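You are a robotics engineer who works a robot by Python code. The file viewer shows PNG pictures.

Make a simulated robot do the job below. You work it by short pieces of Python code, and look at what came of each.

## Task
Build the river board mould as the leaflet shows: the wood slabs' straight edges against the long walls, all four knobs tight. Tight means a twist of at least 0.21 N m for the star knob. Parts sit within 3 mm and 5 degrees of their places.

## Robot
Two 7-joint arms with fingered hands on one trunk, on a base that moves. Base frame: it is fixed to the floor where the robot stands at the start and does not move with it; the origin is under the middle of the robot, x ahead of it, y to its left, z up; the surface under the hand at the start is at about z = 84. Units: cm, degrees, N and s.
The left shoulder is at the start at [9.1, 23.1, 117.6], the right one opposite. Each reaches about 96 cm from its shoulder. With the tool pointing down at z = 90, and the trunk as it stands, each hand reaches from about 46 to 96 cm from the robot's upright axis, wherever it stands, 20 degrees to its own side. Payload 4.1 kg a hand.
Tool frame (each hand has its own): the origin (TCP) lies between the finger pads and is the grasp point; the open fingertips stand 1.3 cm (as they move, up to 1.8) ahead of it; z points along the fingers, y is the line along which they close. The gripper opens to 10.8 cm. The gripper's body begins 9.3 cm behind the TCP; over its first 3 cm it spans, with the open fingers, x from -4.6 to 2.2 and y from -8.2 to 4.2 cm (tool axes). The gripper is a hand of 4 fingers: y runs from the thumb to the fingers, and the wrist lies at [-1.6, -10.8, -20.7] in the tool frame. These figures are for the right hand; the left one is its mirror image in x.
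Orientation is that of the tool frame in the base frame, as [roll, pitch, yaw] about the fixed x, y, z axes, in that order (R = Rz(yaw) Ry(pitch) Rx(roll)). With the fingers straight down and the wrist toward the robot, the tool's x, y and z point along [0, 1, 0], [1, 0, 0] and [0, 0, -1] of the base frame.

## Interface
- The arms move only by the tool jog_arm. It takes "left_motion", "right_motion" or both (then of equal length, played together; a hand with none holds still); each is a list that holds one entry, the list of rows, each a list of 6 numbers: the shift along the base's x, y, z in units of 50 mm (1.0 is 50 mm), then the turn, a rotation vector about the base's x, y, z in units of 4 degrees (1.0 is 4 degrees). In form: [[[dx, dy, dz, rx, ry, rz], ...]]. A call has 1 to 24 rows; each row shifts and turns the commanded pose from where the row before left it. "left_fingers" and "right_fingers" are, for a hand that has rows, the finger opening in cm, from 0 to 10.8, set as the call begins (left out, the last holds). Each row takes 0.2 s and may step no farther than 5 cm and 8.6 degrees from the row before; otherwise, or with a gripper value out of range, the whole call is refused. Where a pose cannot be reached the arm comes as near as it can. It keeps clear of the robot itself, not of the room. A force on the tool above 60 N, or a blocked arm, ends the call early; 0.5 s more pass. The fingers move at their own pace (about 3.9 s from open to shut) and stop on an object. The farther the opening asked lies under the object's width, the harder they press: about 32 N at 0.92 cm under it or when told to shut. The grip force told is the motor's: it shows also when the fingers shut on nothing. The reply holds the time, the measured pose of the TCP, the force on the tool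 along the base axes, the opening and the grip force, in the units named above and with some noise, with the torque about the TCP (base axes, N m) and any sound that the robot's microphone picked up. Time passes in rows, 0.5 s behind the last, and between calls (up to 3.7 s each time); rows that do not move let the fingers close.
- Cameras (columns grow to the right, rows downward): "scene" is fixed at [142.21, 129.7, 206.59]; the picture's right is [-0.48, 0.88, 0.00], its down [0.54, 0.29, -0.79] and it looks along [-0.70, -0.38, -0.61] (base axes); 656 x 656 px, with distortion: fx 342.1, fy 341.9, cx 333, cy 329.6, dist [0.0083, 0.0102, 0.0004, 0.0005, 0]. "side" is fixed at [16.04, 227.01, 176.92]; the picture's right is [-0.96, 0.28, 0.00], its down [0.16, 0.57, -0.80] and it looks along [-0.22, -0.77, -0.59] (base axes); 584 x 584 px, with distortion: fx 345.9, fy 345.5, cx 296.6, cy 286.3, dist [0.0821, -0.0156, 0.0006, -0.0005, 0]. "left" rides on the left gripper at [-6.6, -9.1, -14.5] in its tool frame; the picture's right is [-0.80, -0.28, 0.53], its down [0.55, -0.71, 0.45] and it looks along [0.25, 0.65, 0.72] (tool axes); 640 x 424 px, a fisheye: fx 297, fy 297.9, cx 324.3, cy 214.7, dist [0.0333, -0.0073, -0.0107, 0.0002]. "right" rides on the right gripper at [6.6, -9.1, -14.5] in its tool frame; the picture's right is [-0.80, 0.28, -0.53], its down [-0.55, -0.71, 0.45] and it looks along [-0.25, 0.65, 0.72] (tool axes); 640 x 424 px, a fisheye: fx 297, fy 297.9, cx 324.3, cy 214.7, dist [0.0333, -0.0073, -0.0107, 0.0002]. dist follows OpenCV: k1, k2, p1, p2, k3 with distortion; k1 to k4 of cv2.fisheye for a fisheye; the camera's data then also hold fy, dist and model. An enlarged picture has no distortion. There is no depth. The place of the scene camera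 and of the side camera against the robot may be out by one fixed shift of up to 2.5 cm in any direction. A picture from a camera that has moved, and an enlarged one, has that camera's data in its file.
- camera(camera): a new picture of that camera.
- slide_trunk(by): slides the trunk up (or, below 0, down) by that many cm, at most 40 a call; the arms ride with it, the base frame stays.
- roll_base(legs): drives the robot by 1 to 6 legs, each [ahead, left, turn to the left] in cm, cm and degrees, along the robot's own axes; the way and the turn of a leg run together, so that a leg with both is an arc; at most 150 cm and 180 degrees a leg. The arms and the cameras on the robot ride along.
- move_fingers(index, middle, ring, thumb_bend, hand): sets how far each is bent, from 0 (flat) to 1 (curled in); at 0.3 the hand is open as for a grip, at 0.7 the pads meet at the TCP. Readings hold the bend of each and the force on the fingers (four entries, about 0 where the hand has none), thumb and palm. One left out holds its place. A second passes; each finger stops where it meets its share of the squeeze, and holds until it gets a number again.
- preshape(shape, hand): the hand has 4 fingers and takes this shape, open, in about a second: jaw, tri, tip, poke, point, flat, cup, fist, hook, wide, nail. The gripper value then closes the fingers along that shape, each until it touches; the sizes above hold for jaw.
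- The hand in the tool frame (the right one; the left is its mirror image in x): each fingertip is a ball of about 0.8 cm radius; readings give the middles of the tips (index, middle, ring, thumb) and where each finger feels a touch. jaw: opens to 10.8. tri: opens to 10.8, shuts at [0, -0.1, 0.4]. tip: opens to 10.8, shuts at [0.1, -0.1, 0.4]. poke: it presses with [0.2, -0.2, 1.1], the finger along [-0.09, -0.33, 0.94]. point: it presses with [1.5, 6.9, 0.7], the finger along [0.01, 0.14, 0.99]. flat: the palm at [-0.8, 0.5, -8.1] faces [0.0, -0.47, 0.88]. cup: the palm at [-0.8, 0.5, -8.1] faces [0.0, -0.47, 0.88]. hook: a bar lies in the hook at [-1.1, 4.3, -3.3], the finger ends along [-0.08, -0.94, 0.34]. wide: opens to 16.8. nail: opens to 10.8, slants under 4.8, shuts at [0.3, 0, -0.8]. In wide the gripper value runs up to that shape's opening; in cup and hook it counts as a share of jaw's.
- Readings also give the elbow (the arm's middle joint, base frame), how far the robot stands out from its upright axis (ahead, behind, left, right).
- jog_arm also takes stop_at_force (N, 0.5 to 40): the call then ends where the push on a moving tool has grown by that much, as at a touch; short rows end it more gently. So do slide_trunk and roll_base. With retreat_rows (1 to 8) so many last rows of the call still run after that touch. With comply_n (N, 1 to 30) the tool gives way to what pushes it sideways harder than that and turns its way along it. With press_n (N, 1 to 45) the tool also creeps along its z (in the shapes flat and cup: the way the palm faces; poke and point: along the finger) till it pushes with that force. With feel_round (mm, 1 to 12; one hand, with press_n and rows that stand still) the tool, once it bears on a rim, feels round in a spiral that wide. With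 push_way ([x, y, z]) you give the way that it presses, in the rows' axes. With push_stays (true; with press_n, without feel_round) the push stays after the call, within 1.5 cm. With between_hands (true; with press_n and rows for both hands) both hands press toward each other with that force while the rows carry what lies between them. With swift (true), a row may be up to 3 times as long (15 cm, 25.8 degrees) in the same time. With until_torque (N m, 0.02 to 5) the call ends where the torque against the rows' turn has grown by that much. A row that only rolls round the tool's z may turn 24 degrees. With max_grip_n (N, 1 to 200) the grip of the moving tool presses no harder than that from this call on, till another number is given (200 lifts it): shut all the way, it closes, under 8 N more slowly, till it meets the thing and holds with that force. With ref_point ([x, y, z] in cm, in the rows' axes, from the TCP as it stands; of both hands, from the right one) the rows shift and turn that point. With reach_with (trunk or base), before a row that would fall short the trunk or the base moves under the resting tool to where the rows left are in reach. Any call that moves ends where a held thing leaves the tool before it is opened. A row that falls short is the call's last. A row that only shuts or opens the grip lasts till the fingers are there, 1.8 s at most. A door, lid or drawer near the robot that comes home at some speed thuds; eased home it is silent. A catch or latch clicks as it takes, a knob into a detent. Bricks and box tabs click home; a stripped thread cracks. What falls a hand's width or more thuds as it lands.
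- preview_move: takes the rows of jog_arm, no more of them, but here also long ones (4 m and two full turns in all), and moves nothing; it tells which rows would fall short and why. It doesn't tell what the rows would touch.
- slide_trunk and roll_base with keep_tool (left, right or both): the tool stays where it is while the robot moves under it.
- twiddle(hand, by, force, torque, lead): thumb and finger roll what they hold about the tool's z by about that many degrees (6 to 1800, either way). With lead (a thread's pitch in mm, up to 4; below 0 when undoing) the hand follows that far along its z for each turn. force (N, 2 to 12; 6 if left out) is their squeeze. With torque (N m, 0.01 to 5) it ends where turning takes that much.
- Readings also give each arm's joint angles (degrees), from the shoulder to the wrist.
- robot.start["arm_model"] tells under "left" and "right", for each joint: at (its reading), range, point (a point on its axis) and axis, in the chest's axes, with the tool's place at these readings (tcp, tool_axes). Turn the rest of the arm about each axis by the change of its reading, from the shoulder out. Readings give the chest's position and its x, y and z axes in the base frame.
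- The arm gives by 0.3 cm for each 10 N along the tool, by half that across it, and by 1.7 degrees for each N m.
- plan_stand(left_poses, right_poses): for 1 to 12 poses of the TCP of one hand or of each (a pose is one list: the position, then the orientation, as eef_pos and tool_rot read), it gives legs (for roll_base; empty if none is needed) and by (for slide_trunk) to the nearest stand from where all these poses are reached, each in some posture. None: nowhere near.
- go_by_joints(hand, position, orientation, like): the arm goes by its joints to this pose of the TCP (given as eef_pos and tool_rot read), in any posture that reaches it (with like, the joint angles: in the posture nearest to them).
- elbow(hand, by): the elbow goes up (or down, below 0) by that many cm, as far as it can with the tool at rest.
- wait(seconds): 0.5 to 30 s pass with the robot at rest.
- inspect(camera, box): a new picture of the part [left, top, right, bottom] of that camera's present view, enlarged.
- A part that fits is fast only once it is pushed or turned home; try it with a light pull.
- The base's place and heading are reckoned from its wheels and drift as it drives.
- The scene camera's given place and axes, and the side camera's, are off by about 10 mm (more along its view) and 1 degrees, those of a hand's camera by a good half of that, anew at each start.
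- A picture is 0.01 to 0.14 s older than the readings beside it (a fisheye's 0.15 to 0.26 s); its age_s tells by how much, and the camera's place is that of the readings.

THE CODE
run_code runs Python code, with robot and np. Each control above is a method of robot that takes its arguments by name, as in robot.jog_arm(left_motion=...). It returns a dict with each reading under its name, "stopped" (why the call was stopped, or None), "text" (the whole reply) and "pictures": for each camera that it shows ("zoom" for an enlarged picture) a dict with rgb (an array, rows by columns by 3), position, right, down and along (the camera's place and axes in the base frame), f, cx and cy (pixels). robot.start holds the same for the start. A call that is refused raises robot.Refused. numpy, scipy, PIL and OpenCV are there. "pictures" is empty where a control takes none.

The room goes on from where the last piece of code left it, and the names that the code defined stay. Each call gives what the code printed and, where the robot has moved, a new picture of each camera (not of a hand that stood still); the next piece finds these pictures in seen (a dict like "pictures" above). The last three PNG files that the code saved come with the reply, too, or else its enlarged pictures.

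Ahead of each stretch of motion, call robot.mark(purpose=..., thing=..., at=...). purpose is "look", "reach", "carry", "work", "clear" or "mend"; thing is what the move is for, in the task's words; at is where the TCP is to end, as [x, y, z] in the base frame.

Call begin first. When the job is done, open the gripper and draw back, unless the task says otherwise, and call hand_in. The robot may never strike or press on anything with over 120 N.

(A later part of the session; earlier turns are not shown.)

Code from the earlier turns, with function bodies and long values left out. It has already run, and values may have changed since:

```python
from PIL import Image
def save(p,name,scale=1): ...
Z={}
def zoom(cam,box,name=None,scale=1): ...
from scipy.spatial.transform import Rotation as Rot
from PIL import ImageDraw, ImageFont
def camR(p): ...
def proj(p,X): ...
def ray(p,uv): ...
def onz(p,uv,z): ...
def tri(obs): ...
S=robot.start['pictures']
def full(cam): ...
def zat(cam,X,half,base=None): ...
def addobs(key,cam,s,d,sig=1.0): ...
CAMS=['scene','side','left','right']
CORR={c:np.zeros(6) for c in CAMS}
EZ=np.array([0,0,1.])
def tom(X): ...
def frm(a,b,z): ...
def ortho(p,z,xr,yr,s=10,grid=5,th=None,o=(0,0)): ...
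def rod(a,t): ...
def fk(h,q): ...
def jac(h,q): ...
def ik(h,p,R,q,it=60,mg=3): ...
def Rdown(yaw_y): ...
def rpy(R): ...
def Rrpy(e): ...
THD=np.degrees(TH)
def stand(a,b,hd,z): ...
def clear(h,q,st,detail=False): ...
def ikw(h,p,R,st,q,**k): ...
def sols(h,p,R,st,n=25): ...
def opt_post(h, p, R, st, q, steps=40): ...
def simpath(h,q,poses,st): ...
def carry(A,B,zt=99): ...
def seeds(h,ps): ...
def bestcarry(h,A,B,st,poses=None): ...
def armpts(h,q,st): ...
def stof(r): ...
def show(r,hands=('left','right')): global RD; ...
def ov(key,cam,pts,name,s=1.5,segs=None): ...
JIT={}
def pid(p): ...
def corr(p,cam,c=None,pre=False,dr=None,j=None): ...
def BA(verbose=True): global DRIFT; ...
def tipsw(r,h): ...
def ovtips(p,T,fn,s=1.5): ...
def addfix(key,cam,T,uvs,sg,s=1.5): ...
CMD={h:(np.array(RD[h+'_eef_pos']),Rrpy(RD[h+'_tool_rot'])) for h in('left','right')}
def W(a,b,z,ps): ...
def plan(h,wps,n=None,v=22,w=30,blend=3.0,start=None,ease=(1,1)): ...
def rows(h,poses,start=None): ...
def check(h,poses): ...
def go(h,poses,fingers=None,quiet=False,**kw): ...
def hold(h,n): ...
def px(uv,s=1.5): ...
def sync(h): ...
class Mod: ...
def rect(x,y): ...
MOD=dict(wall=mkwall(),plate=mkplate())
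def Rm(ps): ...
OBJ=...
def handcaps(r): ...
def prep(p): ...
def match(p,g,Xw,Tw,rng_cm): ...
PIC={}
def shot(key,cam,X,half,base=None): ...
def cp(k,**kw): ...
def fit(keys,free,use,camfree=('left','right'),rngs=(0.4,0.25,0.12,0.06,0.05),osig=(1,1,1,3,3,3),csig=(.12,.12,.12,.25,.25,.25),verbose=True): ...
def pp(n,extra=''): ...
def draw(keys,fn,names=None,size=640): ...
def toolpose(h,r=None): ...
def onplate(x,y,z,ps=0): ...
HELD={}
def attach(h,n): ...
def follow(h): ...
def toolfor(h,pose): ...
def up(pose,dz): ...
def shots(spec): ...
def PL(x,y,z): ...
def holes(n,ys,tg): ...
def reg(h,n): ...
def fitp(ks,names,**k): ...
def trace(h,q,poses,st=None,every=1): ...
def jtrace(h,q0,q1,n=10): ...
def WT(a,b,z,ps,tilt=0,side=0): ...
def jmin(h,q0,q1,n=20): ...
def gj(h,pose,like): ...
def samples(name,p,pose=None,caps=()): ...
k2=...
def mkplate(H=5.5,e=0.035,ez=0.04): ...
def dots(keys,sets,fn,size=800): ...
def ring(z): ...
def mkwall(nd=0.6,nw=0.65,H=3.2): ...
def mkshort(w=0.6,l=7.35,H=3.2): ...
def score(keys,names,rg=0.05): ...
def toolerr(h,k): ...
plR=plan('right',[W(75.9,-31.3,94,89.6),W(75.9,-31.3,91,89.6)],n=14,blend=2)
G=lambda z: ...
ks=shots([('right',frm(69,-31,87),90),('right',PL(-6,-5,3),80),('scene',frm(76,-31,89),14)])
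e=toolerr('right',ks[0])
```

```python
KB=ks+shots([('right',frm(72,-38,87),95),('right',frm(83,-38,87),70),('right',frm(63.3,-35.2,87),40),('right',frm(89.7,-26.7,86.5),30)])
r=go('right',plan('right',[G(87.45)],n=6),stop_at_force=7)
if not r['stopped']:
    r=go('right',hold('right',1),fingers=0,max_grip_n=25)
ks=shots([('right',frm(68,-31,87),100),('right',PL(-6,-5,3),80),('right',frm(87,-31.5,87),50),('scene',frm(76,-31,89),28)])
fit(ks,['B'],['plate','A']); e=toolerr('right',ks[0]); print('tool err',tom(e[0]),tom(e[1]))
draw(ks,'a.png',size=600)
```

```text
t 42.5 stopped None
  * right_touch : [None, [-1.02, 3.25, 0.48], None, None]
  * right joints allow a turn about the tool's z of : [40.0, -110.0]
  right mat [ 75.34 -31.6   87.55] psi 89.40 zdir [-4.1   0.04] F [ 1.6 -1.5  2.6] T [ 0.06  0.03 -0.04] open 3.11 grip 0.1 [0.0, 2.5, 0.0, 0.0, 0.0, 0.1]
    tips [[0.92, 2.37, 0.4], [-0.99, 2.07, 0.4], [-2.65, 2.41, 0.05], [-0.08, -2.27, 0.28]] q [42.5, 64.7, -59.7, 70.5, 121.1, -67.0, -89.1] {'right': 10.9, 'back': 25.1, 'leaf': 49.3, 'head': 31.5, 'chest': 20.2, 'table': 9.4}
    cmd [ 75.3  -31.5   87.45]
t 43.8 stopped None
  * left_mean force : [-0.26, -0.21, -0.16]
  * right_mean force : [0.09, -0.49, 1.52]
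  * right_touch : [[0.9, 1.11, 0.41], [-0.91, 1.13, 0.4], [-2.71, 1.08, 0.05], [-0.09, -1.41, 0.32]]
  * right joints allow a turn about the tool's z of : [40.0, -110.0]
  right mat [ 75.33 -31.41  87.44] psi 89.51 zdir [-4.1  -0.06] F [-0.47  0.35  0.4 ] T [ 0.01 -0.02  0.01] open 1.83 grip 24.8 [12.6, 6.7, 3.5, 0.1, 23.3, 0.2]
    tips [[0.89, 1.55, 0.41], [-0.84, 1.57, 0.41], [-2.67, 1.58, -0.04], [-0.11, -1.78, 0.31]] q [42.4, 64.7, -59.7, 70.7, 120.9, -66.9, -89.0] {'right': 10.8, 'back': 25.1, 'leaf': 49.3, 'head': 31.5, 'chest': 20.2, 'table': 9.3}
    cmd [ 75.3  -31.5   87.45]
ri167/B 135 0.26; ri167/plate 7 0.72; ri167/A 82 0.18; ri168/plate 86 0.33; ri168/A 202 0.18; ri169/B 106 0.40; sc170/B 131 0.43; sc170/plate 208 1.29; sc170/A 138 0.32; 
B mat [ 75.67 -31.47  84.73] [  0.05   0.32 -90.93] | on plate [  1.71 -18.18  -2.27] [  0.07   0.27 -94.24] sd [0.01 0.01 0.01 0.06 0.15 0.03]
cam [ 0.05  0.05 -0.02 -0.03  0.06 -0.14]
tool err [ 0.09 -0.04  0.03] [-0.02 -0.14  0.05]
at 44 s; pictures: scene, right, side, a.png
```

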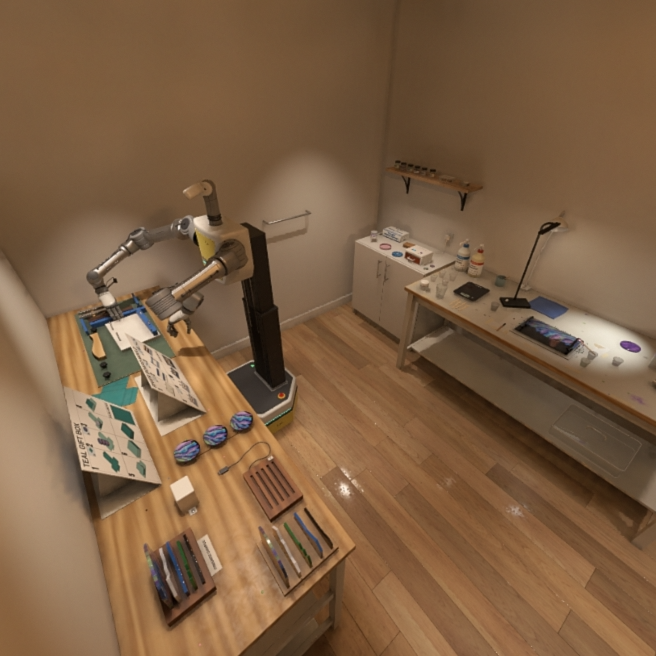

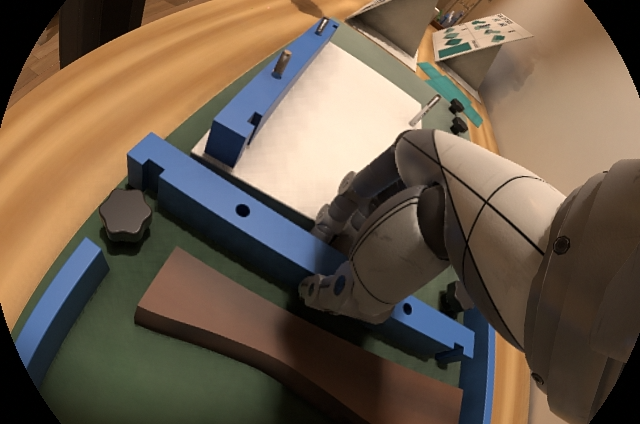

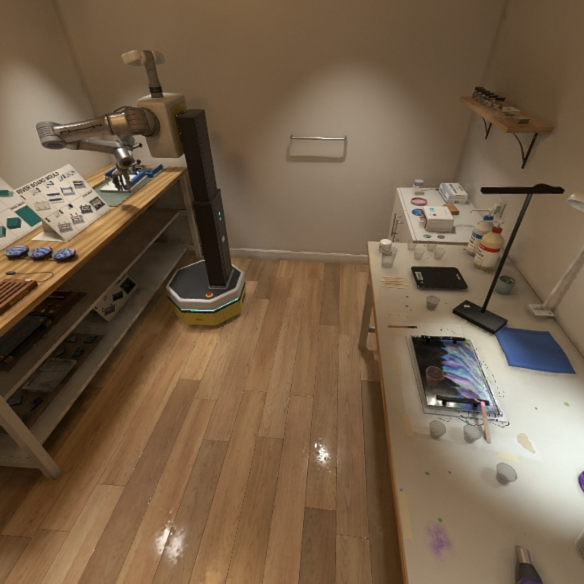

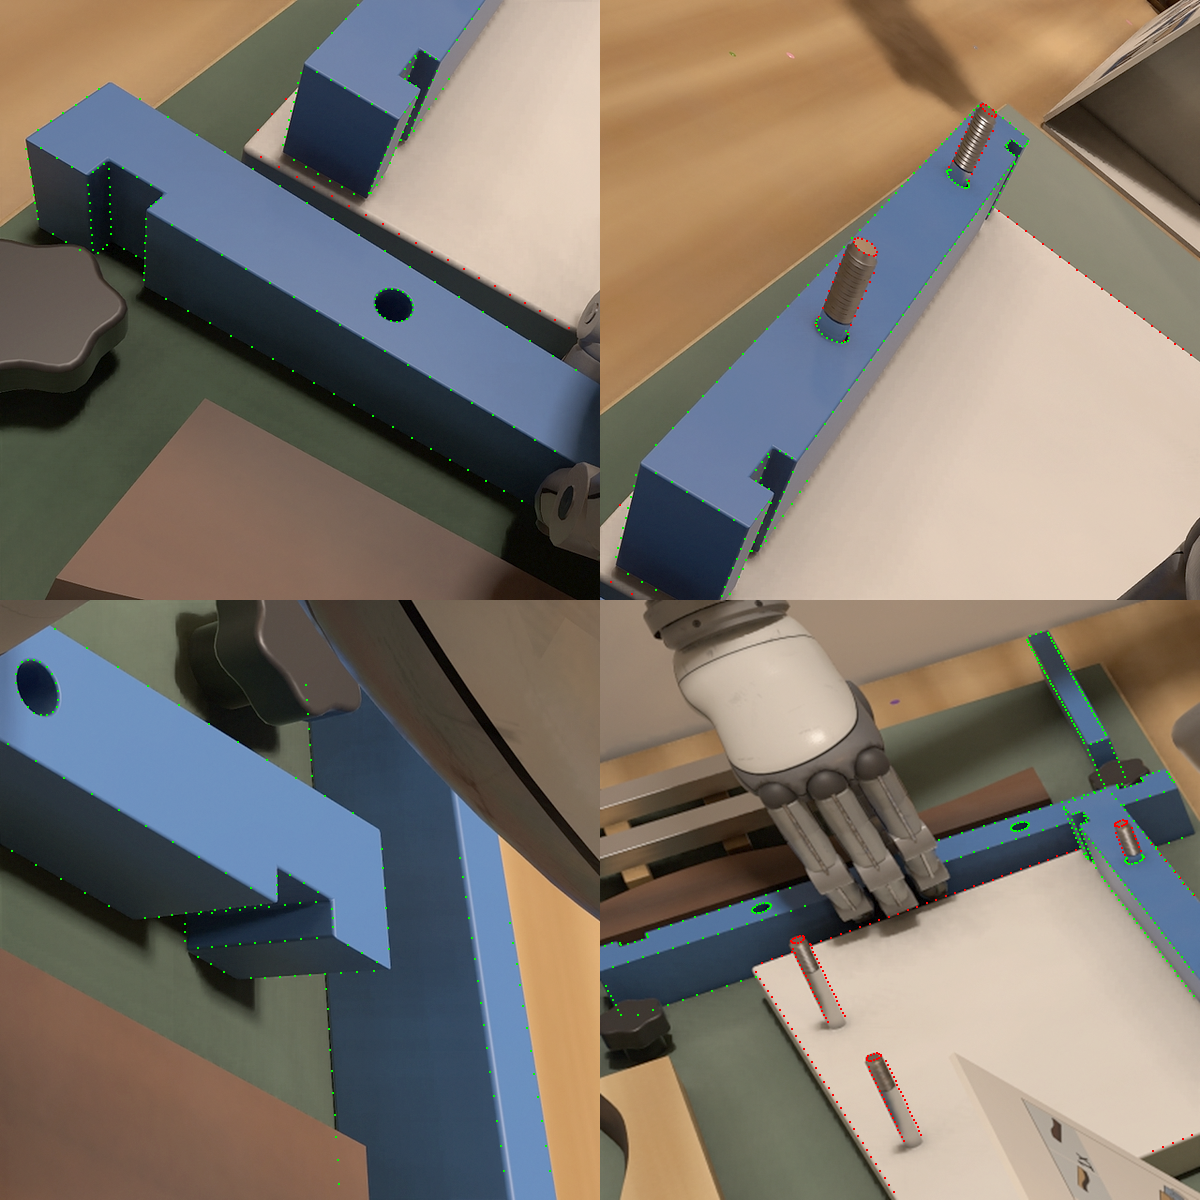

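```python
def attach(h,n):
    p,R=CMD[h]; _,t,Ro=OBJ[n]; HELD[h]=(n,R.T@(t-p),R.T@Ro)
def follow(h):
    n,t,Ro=HELD[h]; p,R=CMD[h]; OBJ[n][1]=p+R@t; OBJ[n][2]=R@Ro
def check(h,poses,pv=True):
    rw=np.array(rows(h,poses)); q,cl,mg,em,dq=simpath(h,RD[h+'_joint angles'],poses,stof(RD))
    ms,mr=np.linalg.norm(rw[:,:3],axis=1).max()*5,np.linalg.norm(rw[:,3:],axis=1).max()*4
    print('n',len(rw),'max step %.2f cm %.2f deg'%(ms,mr),'sim q',q.round(0),'clear %.1f margin %.0f err %.2f dq %.0f'%(cl,mg,em,dq))
    k=int(np.ceil(len(poses)/24)); pp_=poses[::-1][::k][::-1]
    t=robot.preview_move(**{h+'_motion':[rows(h,pp_)]})['text']; ok=t.startswith('every row is in reach')
    if not ok: print(t)
    return ok and cl>1.5 and em<0.3 and ms<5 and mr<8.6
attach('right','B'); T=toolfor('right',onplate(8,0,6.0,180))
pl=plan('right',[up(CMD['right'],10.5),up(T,2),T],v=16,w=33,blend=1.7,n=23)
if check('right',pl):
    robot.mark(purpose='carry',thing='second long wall',at=toolfor('right',onplate(8,0,0,180))[0].round(1).tolist())
    r=go('right',pl); follow('right')
    SP=[('right',PL(8,7,6),100),('right',PL(8,-11,7),60),('right',PL(-7,5,3),70),('left',PL(4,10,5),70),('scene',PL(8,0,6),27),('scene',PL(-6,0,3),25),('side',PL(8,0,6),20)]
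    ks=shots(SP); fit(ks,['B'],['plate','A']); draw(ks[:5]+ks[6:],'a.png',size=560)
    holes('B',[(0,-6.5,0),(0,6.5,0)],[(8,6.5,5.5),(8,-6.5,5.5)])
```

```text
n 23 max step 2.77 cm 5.74 deg sim q [ 40.  62. -64. 113.  28. -56.  73.] clear 7.2 margin 29 err 0.02 dq 17
t 48.9 stopped None
  * right_touch : [[0.78, 1.11, 0.42], [-0.86, 1.17, 0.45], [-2.74, 0.94, 0.06], [-0.1, -1.32, 0.28]]
  * right joints allow a turn about the tool's z of : [110.0, -40.0]
  right mat [ 80.77 -12.47  95.69] psi 3.95 zdir [-1.    4.44] F [ 0.35 -0.07 -2.2 ] T [-0.01  0.03 -0.01] open 1.76 grip 25.1 [12.5, 7.7, 2.7, 0.0, 23.0, 0.1]
    tips [[0.85, 1.52, 0.44], [-0.84, 1.57, 0.41], [-2.67, 1.58, -0.04], [-0.11, -1.78, 0.31]] q [38.9, 61.8, -63.6, 113.9, 28.5, -57.2, 72.6] {'right': 11.4, 'back': 22.5, 'leaf': 29.5, 'head': 32.0, 'chest': 19.8, 'table': 17.1}
    cmd [ 80.87 -12.61  95.73]
ri171/B 137 0.29; ri171/plate 30 0.25; ri172/B 112 0.33; ri172/plate 16 1.76; ri173/plate 39 0.22; ri173/A 87 0.63; le174/B 165 0.53; le174/plate 146 0.66; le174/A 50 0.31; sc175/B 139 0.32; sc175/plate 90 1.74; sc175/A 98 0.56; sc176/B 31 0.58; sc176/plate 137 0.64; sc176/A 263 0.32; si177/B 174 0.42; si177/plate 88 0.86; si177/A 41 0.46; 
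B mat [ 80.63 -12.92  93.08] [  -0.27   -0.26 -177.32] | on plate [7.72 0.07 6.07] [ -0.22  -0.24 179.38] sd [0.01 0.01 0.01 0.05 0.14 0.03]
cam [-0.05  0.19 -0.3  -0.08  0.08  0.17]
cam [-0.12  0.01 -0.08 -0.13 -0.08 -0.03]
offsets [[-0.209, 0.069, 0.593], [-0.349, 0.07, 0.542]]
at 49 s; pictures: scene, right, side, a.png
```

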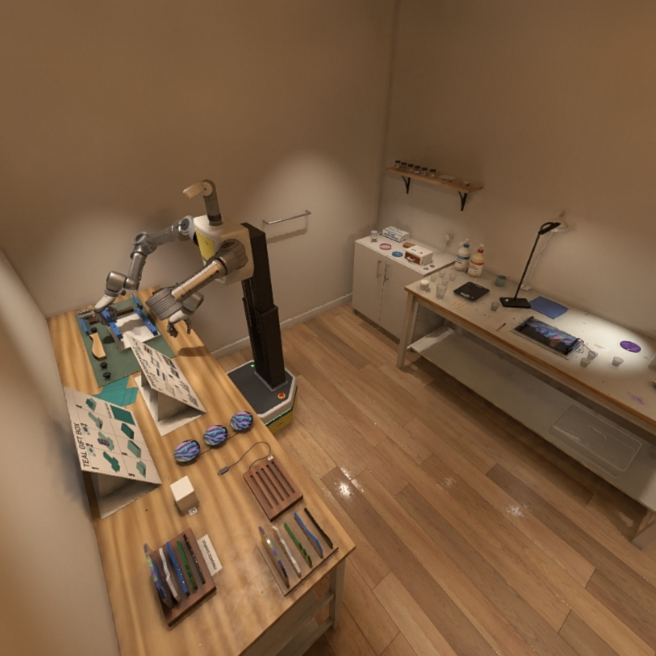

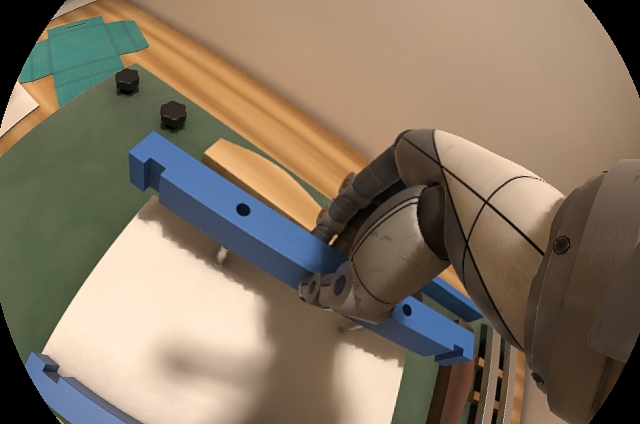

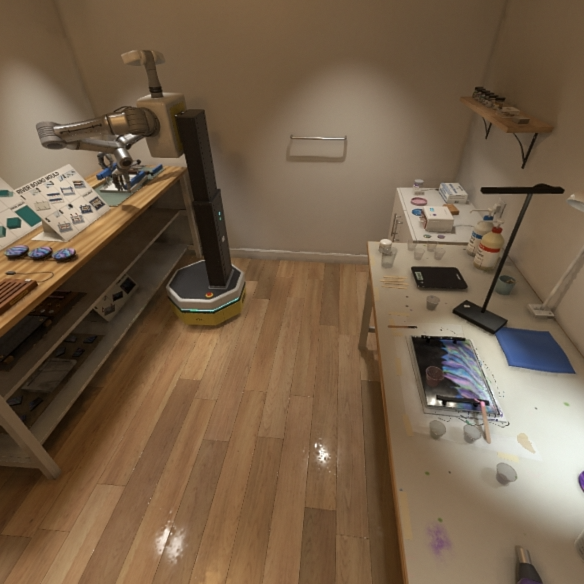

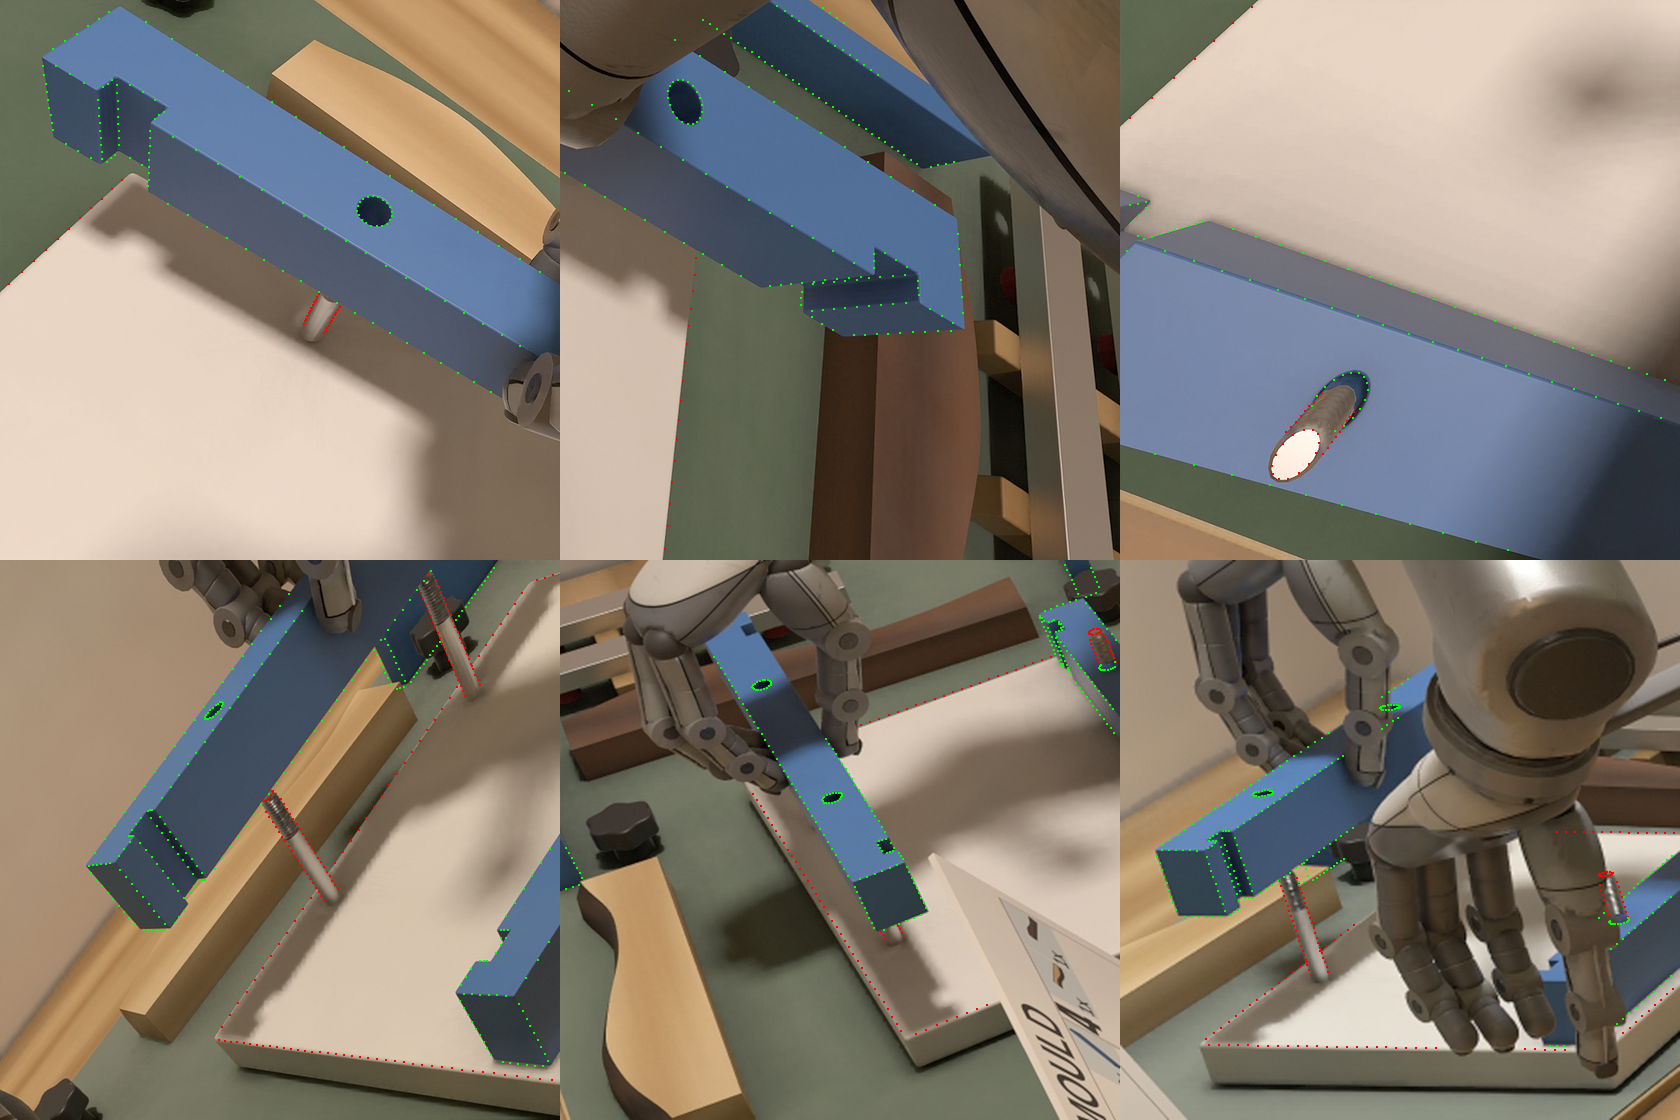

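```python
for c in('scene','side'): CORR[c]=CORR[c]+JIT.pop(pid(S[c]))
def rel(ks,names,use,**k):
    fit(ks,names,['plate']+use,camfree=CAMS,**k)
def unjit():
    for c in('scene','side'): JIT.pop(pid(S[c]),None)
rel(ks,['B'],['A'],rngs=(.12,.06,.05)); holes('B',[(0,-6.5,0),(0,6.5,0)],[(8,6.5,5.5),(8,-6.5,5.5)])
attach('right','B')
pl=plan('right',[toolfor('right',onplate(8,0,5.75,180))],n=3,ease=(0,0))
pl+=plan('right',[toolfor('right',onplate(8,0,3.9,180))],n=7,start=pl[-1],ease=(1,1))
r=go('right',pl,stop_at_force=7); follow('right')
SP=[('right',PL(8,7,4),100),('right',PL(8,-11,5),60),('right',PL(-7,5,3),70),('left',PL(4,10,4),70),('left',PL(8,5,4),30),('scene',PL(8,0,4),27),('scene',PL(-6,0,3),25),('side',PL(8,0,4),20)]
ks=shots(SP); rel(ks,['B'],['A'])
holes('B',[(0,-6.5,0),(0,6.5,0)],[(8,6.5,0),(8,-6.5,0)]); draw([ks[0],ks[4]],'a.png',size=600)
```

```text
ri171/B 137 0.35; ri171/plate 30 0.51; ri172/B 112 0.36; ri172/plate 16 1.68; ri173/plate 39 0.12; ri173/A 87 0.77; le174/B 165 0.52; le174/plate 146 0.57; le174/A 50 0.33; sc175/B 139 0.38; sc175/plate 88 1.73; sc175/A 97 0.40; sc176/B 31 0.47; sc176/plate 137 0.51; sc176/A 264 0.33; si177/B 173 0.35; si177/plate 92 0.71; si177/A 41 0.42; 
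B mat [ 80.62 -12.92  93.07] [  -0.26   -0.32 -177.3 ] | on plate [7.72 0.07 6.06] [ -0.21  -0.3  179.39] sd [0.01 0.01 0.01 0.05 0.14 0.04]
cam [-0.01  0.   -0.01  0.05  0.03 -0.08]
cam [-0.05  0.19 -0.28 -0.08  0.1   0.17]
cam [-0.13  0.01 -0.07 -0.15 -0.07 -0.05]
cam [ 0.05  0.06  0.09  0.03 -0.02 -0.02]
offsets [[-0.213, 0.067, 0.583], [-0.352, 0.067, 0.535]]
t 51.4 stopped None
  * right_touch : [[0.78, 1.06, 0.47], [-1.06, 1.09, 0.38], [-2.8, 1.0, -0.03], [-0.13, -1.3, 0.32]]
  * right joints allow a turn about the tool's z of : [120.0, -40.0]
  right mat [ 81.01 -12.57  93.58] psi 4.53 zdir [-0.72  4.05] F [-1.34  0.09 -2.3 ] T [ 0.04 -0.02  0.02] open 1.77 grip 25.0 [12.1, 7.4, 2.7, 0.0, 23.2, 0.1]
    tips [[0.85, 1.52, 0.44], [-0.97, 1.63, 0.39], [-2.79, 1.6, 0.0], [-0.11, -1.78, 0.31]] q [37.5, 60.0, -64.0, 110.8, 26.4, -55.0, 71.7] {'right': 12.0, 'back': 22.1, 'leaf': 29.4, 'head': 32.2, 'chest': 19.5, 'table': 15.1}
    cmd [ 81.14 -12.64  93.57]
ri178/B 137 0.32; ri178/plate 13 0.10; ri179/B 111 0.37; ri179/plate 14 2.81; ri180/plate 37 0.24; ri180/A 65 0.41; le181/B 173 0.53; le181/plate 103 0.58; le181/A 57 0.35; le182/B 99 0.66; le182/plate 39 1.99; sc183/B 138 0.37; sc183/plate 75 1.68; sc183/A 107 0.41; sc184/B 40 0.24; sc184/plate 132 0.50; sc184/A 264 0.36; si185/B 154 0.33; si185/plate 108 1.26; si185/A 48 0.71; 
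B mat [ 81.03 -13.01  90.91] [  -0.26    0.02 -176.74] | on plate [ 8.12 -0.05  3.89] [ -0.22   0.03 179.96] sd [0.01 0.01 0.02 0.06 0.13 0.04]
cam [ 0.01  0.03 -0.01  0.02  0.01 -0.02]
cam [-0.09  0.16 -0.23 -0.17  0.13  0.19]
cam [-0.05 -0.06 -0.18 -0.08 -0.14 -0.03]
cam [ 0.07  0.05  0.09  0.01 -0.03  0.  ]
offsets [[0.121, -0.05, 3.918], [0.113, -0.049, 3.869]]
at 51 s; pictures: scene, right, side, a.png
```

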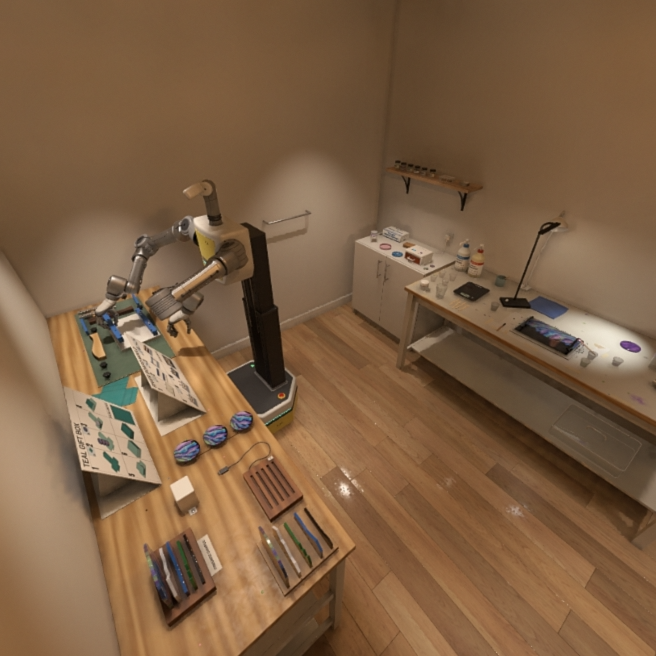

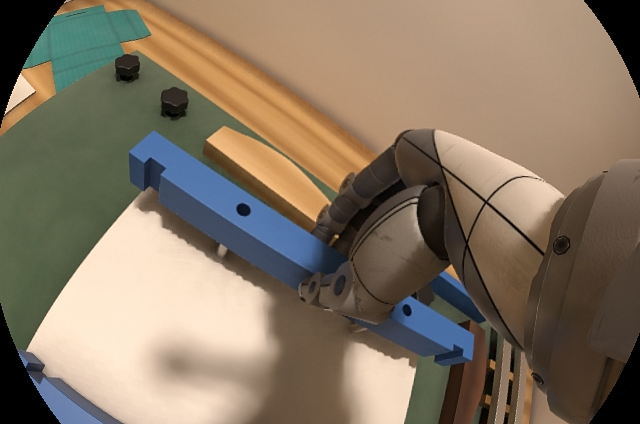

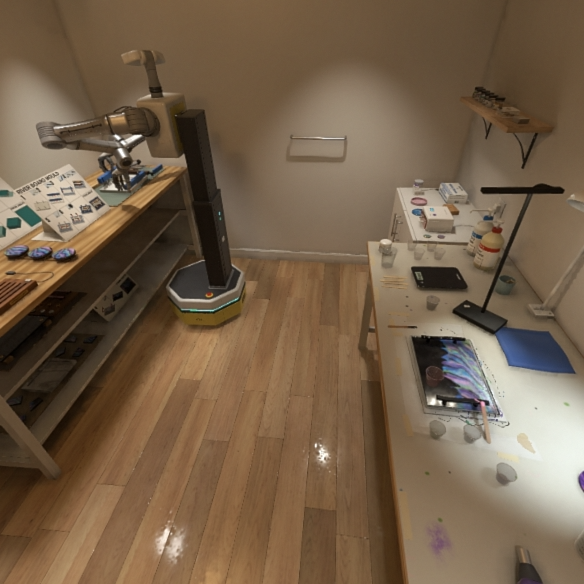

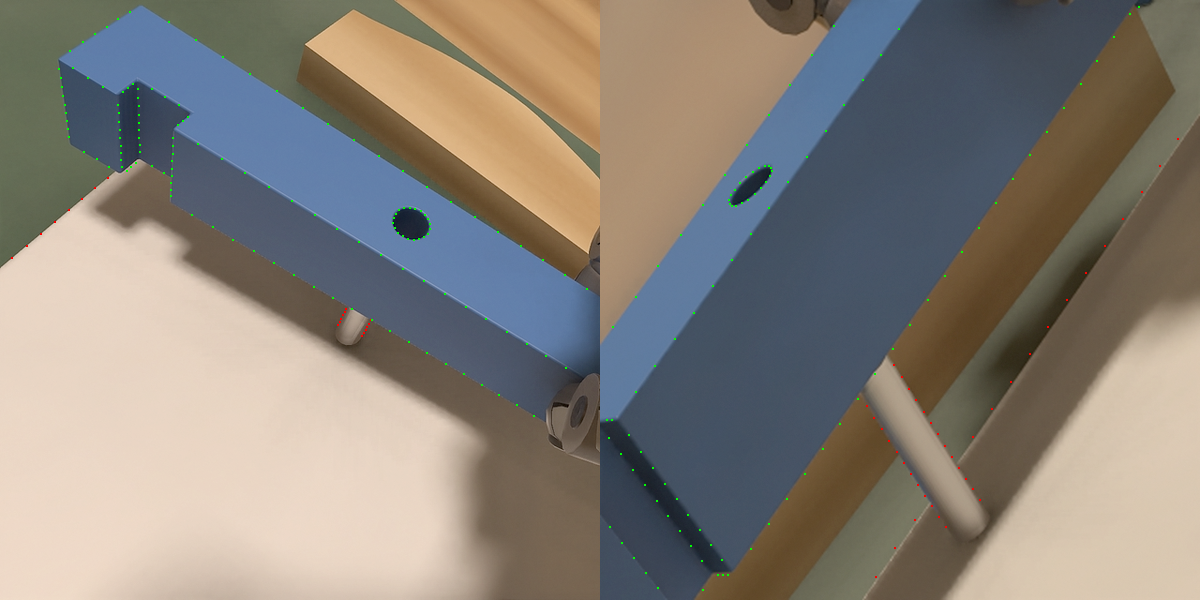

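```python
attach('right','B')
pl=plan('right',[toolfor('right',onplate(8,0,3.75,180))],n=2,ease=(0,0))
pl+=plan('right',[toolfor('right',onplate(8,0,-0.15,180))],n=12,start=pl[-1],ease=(1,1))
r=go('right',pl,stop_at_force=10); follow('right')
SP=[('right',PL(8,7,2),100),('right',PL(8,-11,3),60),('right',PL(-7,5,3),70),('left',PL(4,10,3),70),('scene',PL(8,0,3),27),('scene',PL(-6,0,3),25),('side',PL(8,0,3),20)]
ks=shots(SP); rel(ks,['B'],['A'])
holes('B',[(0,-6.5,0),(0,6.5,0)],[(8,6.5,0),(8,-6.5,0)]); draw([ks[0],ks[3]],'a.png',size=600)
```

```text
t 54.6 stopped None
  * right_touch : [[0.92, 1.07, 0.36], [-1.0, 1.03, 0.4], [-2.64, 1.15, -0.03], [-0.09, -1.37, 0.25]]
  * right joints allow a turn about the tool's z of : [120.0, -40.0]
  right mat [ 81.01 -12.6   89.67] psi 4.43 zdir [-0.71  4.05] F [ 0.91 -2.44  0.1 ] T [ 0.03 -0.05 -0.04] open 1.75 grip 24.7 [12.7, 8.0, 3.6, 0.1, 23.7, 0.1]
    tips [[0.94, 1.62, 0.48], [-0.97, 1.63, 0.39], [-2.63, 1.58, 0.04], [-0.11, -1.78, 0.31]] q [35.2, 57.1, -65.2, 106.1, 22.3, -51.8, 72.5] {'right': 12.9, 'back': 22.1, 'leaf': 29.1, 'head': 32.5, 'chest': 19.0, 'table': 11.5}
    cmd [ 81.02 -12.59  89.53]
ri186/B 131 0.32; ri186/plate 34 0.44; ri187/B 100 0.22; ri187/plate 33 0.36; ri188/plate 5 0.03; ri188/A 41 2.12; le189/B 192 0.40; le189/plate 58 0.57; le189/A 57 0.48; sc190/B 127 0.25; sc190/plate 139 1.25; sc190/A 112 0.39; sc191/B 65 0.26; sc191/plate 126 0.51; sc191/A 264 0.31; si192/B 135 0.30; si192/plate 68 1.13; si192/A 54 0.67; 
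B mat [ 80.94 -12.94  86.94] [  -0.15    0.18 -176.55] | on plate [ 8.03  0.02 -0.07] [  -0.1     0.2  -179.85] sd [0.01 0.01 0.01 0.06 0.15 0.03]
cam [ 0.01  0.01 -0.01  0.03  0.02 -0.08]
cam [-0.04  0.11 -0.2  -0.18  0.08  0.18]
cam [-0.24  0.18 -0.04  0.02  0.16 -0.01]
cam [ 0.01  0.07  0.12  0.03 -0.02 -0.03]
offsets [[0.017, 0.023, -0.059], [0.051, 0.023, -0.081]]
at 55 s; pictures: scene, right, side, a.png
```

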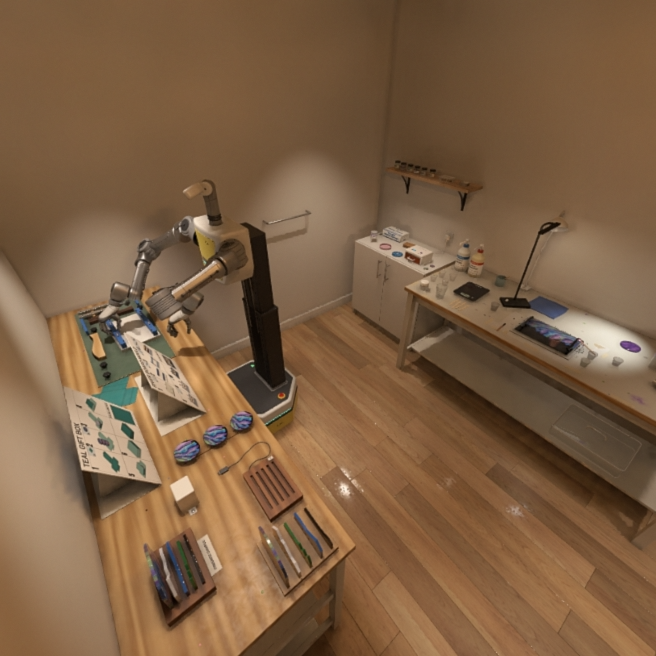

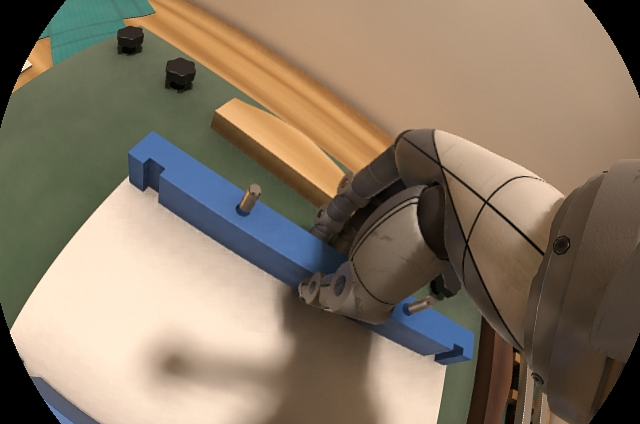

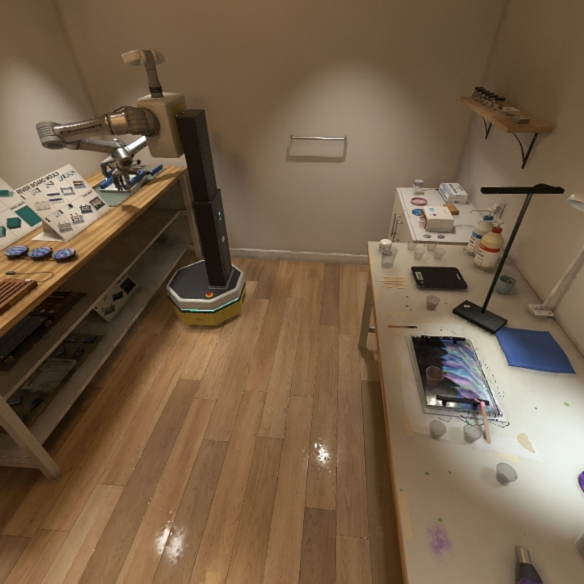

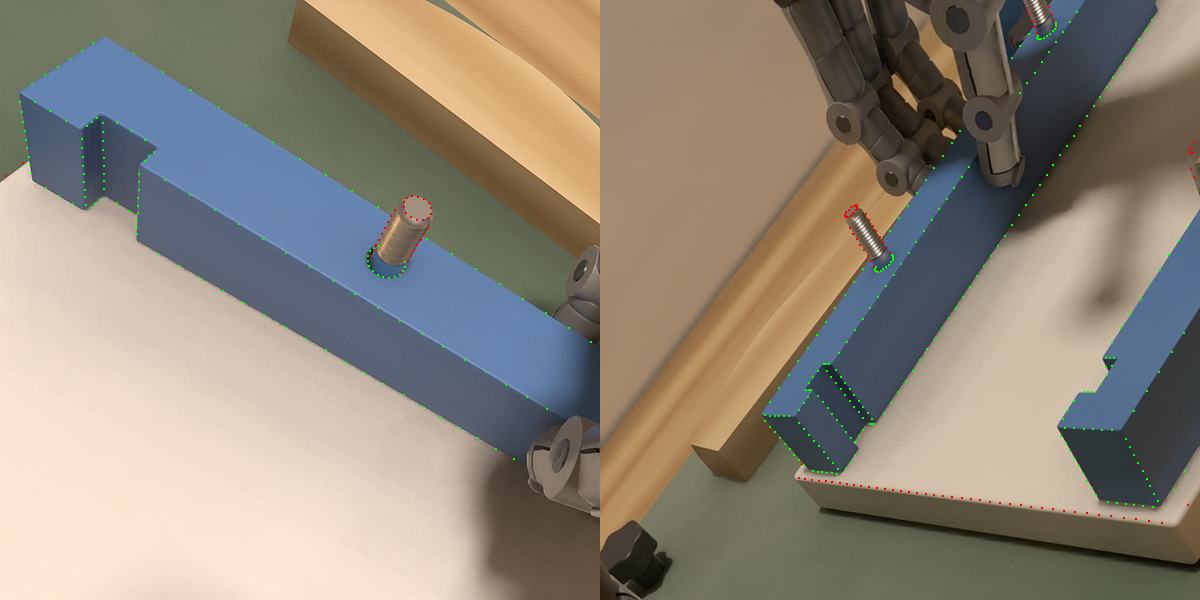

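```python
def atobj(n,x,y,z,ps=0,side=0,tilt=0):
    _,t,R=OBJ[n]; yaw=np.degrees(np.arctan2(R[1,0],R[0,0])); m=tom(t+rod(EZ,np.radians(yaw))@np.array([x,y,z],float))
    return WT(m[0],m[1],m[2],yaw-THD+ps,tilt,side)
G=lambda z: atobj('SF',0.05,0.4,z,0,4)
s=CMD['right']
pl0=[s]*2
pl=plan('right',[up(s,7.5),G(12),G(5.2)],v=20,blend=2.5,start=s)
if check('right',pl0+pl):
    robot.mark(purpose='clear',thing='second long wall',at=up(s,7.5)[0].round(1).tolist())
    r=go('right',[s],fingers=3.3)
    robot.mark(purpose='reach',thing='first short wall',at=G(2.4)[0].round(1).tolist())
    r=go('right',pl)
    unjit()
    ks=shots([('right',frm(92,-27,87),75),('right',frm(92,-39,87),60),('right',PL(8,-9,3),85),('scene',frm(90,-31,88),20),('scene',PL(4,0,3),25)])
    fit(ks,['SF','B'],['plate','A']); e=toolerr('right',ks[0]); print('tool true',tom(e[0]+RD['right_eef_pos']),tom(e[1]))
    draw(ks[:4],'a.png',size=600)
```

```text
n 15 max step 3.98 cm 0.58 deg sim q [ 46.  59. -68.  71.  60. -30.  38.] clear 9.8 margin 32 err 0.01 dq 8
t 56.0 stopped None
  * left_mean force : [-0.21, 0.12, 0.15]
  * right_mean force : [0.01, -1.2, 0.36]
  * right joints allow a turn about the tool's z of : [120.0, -40.0]
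  right mat [ 80.88 -12.57  89.56] psi 4.43 zdir [-0.71  4.05] F [0.06 0.89 0.  ] T [ 0.01 -0.01  0.  ] open 3.51 grip 0.1 [0.0, 0.1, 0.0, 0.0, 0.1, 0.1]
    tips [[0.96, 2.47, 0.33], [-0.97, 2.4, 0.43], [-2.83, 2.54, 0.01], [-0.15, -2.47, 0.29]] q [35.2, 57.0, -65.3, 106.0, 22.4, -51.7, 72.4] {'right': 13.0, 'back': 22.2, 'leaf': 29.0, 'head': 32.5, 'chest': 18.9, 'table': 11.4}
    cmd [ 81.02 -12.59  89.53]
t 58.8 stopped None
  * right joints allow a turn about the tool's z of : [100.0, -10.0]
  right mat [ 93.39 -32.5   89.92] psi 1.22 zdir [-0.38  3.79] F [ 0.27 -0.65 -0.2 ] T [ 0.01  0.03 -0.04] open 3.52 grip 0.0 [0.0, 0.0, 0.0, 0.1, 0.0, 0.0]
    tips [[0.96, 2.52, 0.42], [-0.97, 2.4, 0.43], [-2.85, 2.47, 0.08], [-0.15, -2.47, 0.29]] q [45.9, 58.9, -66.8, 71.0, 59.5, -30.8, 36.7] {'right': 13.6, 'back': 9.7, 'leaf': 47.9, 'head': 30.7, 'chest': 19.0, 'table': 11.8}
    cmd [ 93.21 -32.32  89.94]
ri193/SF 68 0.37; ri194/SF 22 0.40; ri195/B 67 0.51; ri195/plate 57 0.32; sc196/SF 98 0.21; sc196/B 69 0.18; sc196/plate 23 1.52; sc197/B 175 0.26; sc197/plate 161 0.86; sc197/A 172 0.29; 
SF mat [ 93.21 -32.68  84.71] [-0.36 -0.    1.03] | on plate [ 19.14 -20.4   -2.29] [-0.41 -0.02 -2.27] sd [0.02 0.02 0.04 0.27 0.3  0.07]
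B mat [ 80.93 -12.88  87.  ] [  -0.09   -0.13 -176.61] | on plate [ 8.03  0.08 -0.02] [  -0.04   -0.11 -179.92] sd [0.02 0.02 0.01 0.05 0.4  0.03]
cam [ 0.05  0.1  -0.16  0.03 -0.01 -0.14]
tool true [ 93.24 -32.56  90.02] [-0.07  0.    0.12]
at 59 s; pictures: scene, right, side, a.png
```

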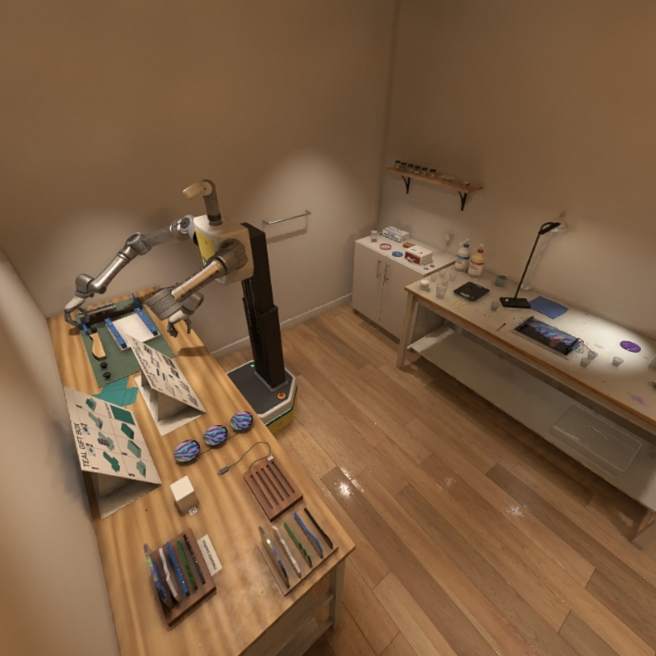

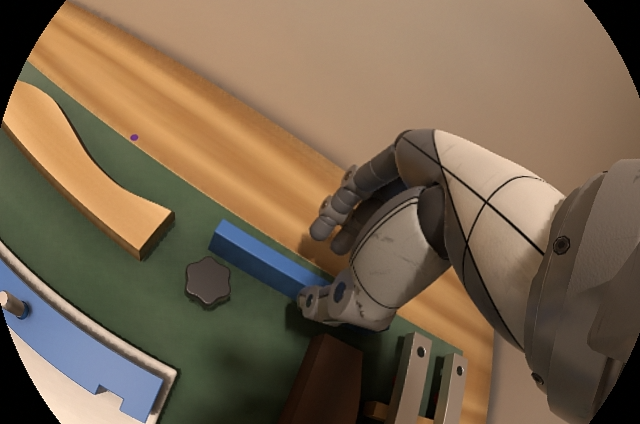

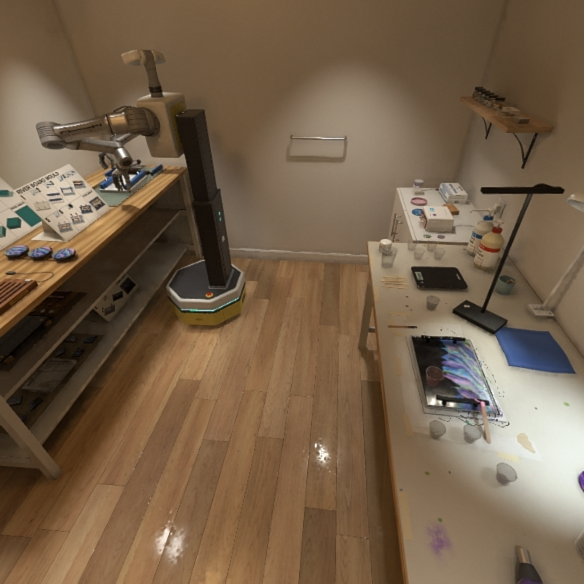

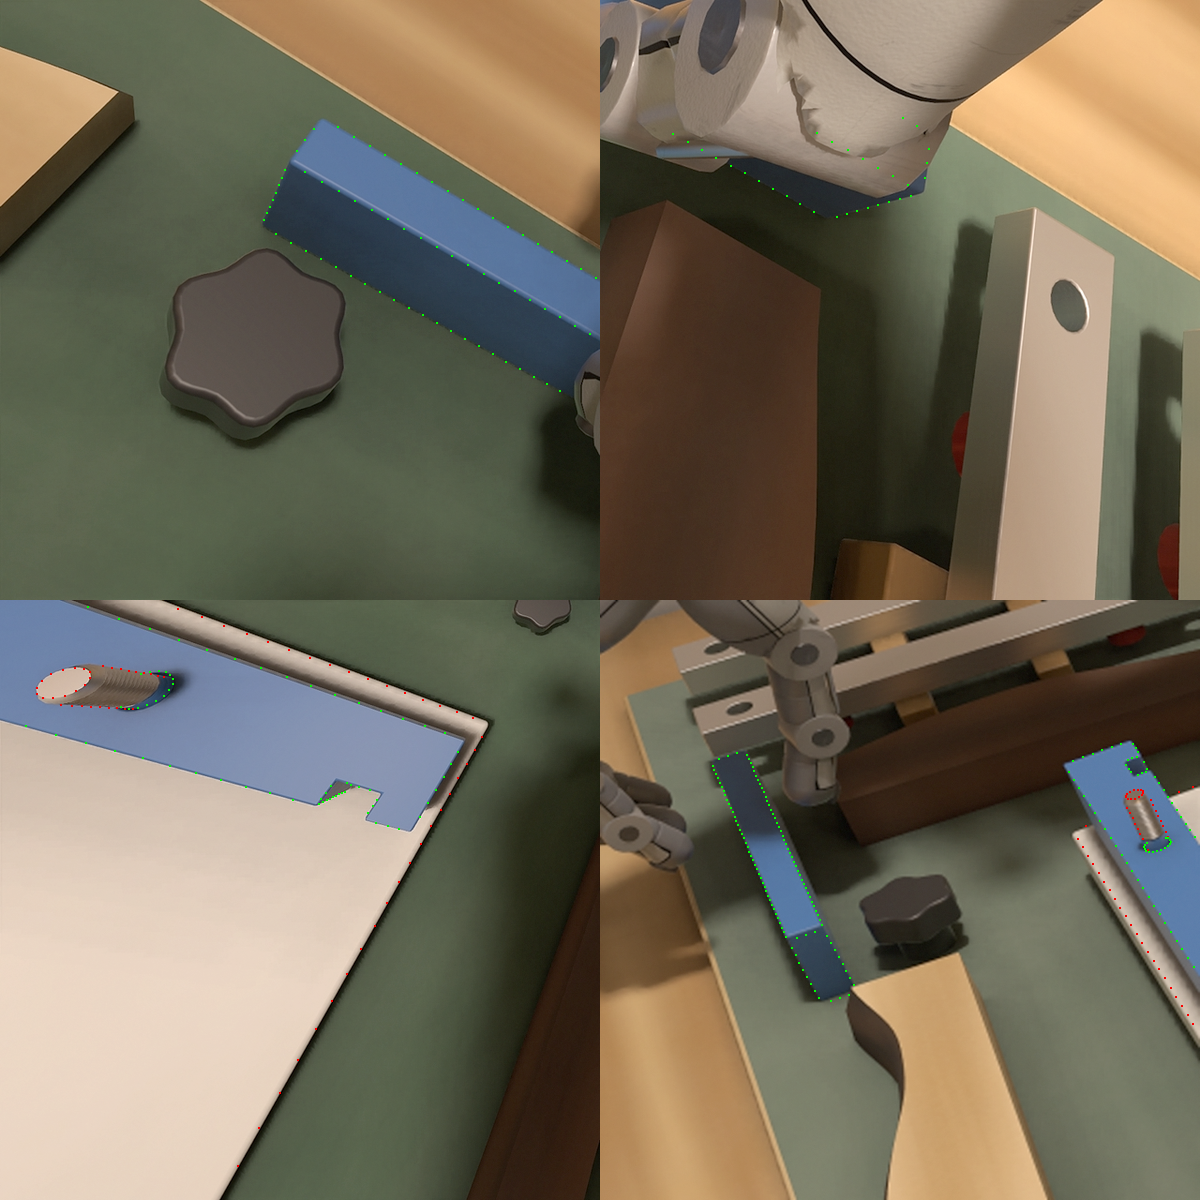

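```python
KC=ks+shots([('right',frm(89.7,-26.7,86.5),36),('right',frm(91,-14,87),85),('right',frm(89,-45,87),55)])
r=go('right',plan('right',[atobj('SF',0.05,0.85,2.4,0,4)],n=6),fingers=2.2,stop_at_force=7)
if not r['stopped']:
    r=go('right',hold('right',1),fingers=0,max_grip_n=18)
ks=shots([('right',frm(92,-27,87),75),('right',frm(93,-39,87),45),('right',PL(8,-9,3),85),('scene',frm(90,-31,88),20),('scene',PL(4,0,3),25)])
fit(ks,['SF'],['plate','A','B']); draw(ks[:4],'a.png',size=600)
```

```text
t 60.5 stopped None
  * right joints allow a turn about the tool's z of : [100.0, 0.0]
  right mat [ 93.27 -31.82  86.98] psi 1.22 zdir [-0.38  3.79] F [-0.85 -0.57  0.2 ] T [0.02 0.03 0.01] open 2.02 grip 0.0 [0.1, 0.0, 0.0, 0.0, 0.1, 0.0]
    tips [[0.79, 1.86, 0.55], [-0.94, 1.9, 0.41], [-2.78, 2.01, -0.02], [-0.14, -1.96, 0.35]] q [44.3, 56.0, -66.8, 67.9, 57.5, -28.9, 36.9] {'right': 14.7, 'back': 10.0, 'leaf': 47.3, 'head': 30.9, 'chest': 18.5, 'table': 8.9}
    cmd [ 93.24 -31.83  87.11]
t 62.0 stopped None
  * left_mean force : [-0.18, 0.19, -0.11]
  * right_mean force : [-0.07, 0.11, 0.34]
  * right_touch : [[0.99, 0.44, 0.54], [-0.93, 0.3, 0.37], [-2.78, 0.3, 0.13], [-0.06, -0.78, 0.29]]
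  * right joints allow a turn about the tool's z of : [100.0, 0.0]
  right mat [ 93.3 -31.8  87. ] psi 1.22 zdir [-0.38  3.79] F [-0.31  0.74  0.3 ] T [-0.03 -0.    0.  ] open 0.42 grip 18.2 [11.8, 3.9, 4.3, 0.0, 20.2, 0.0]
    tips [[0.91, 0.95, 0.53], [-0.83, 0.95, 0.4], [-2.76, 0.66, 0.1], [0.02, -1.38, 0.27]] q [44.3, 56.0, -66.8, 67.9, 57.4, -28.9, 37.0] {'right': 14.7, 'back': 10.0, 'leaf': 47.3, 'head': 30.9, 'chest': 18.5, 'table': 8.9}
    cmd [ 93.24 -31.83  87.11]
ri201/SF 58 0.31; ri202/SF 34 0.24; ri203/plate 37 0.81; ri203/B 61 0.41; sc204/SF 95 0.44; sc204/plate 22 1.38; sc204/B 69 0.34; sc205/plate 163 0.98; sc205/A 175 0.22; sc205/B 174 0.31; 
SF mat [ 93.06 -32.67  84.68] [ 0.23  0.91 -2.53] | on plate [ 19.   -20.37  -2.31] [ 0.18  0.88 -5.84] sd [0.01 0.02 0.05 0.23 0.27 0.09]
cam [-0.08  0.09 -0.11 -0.02 -0.11 -0.  ]
at 62 s; pictures: scene, right, side, a.png
```

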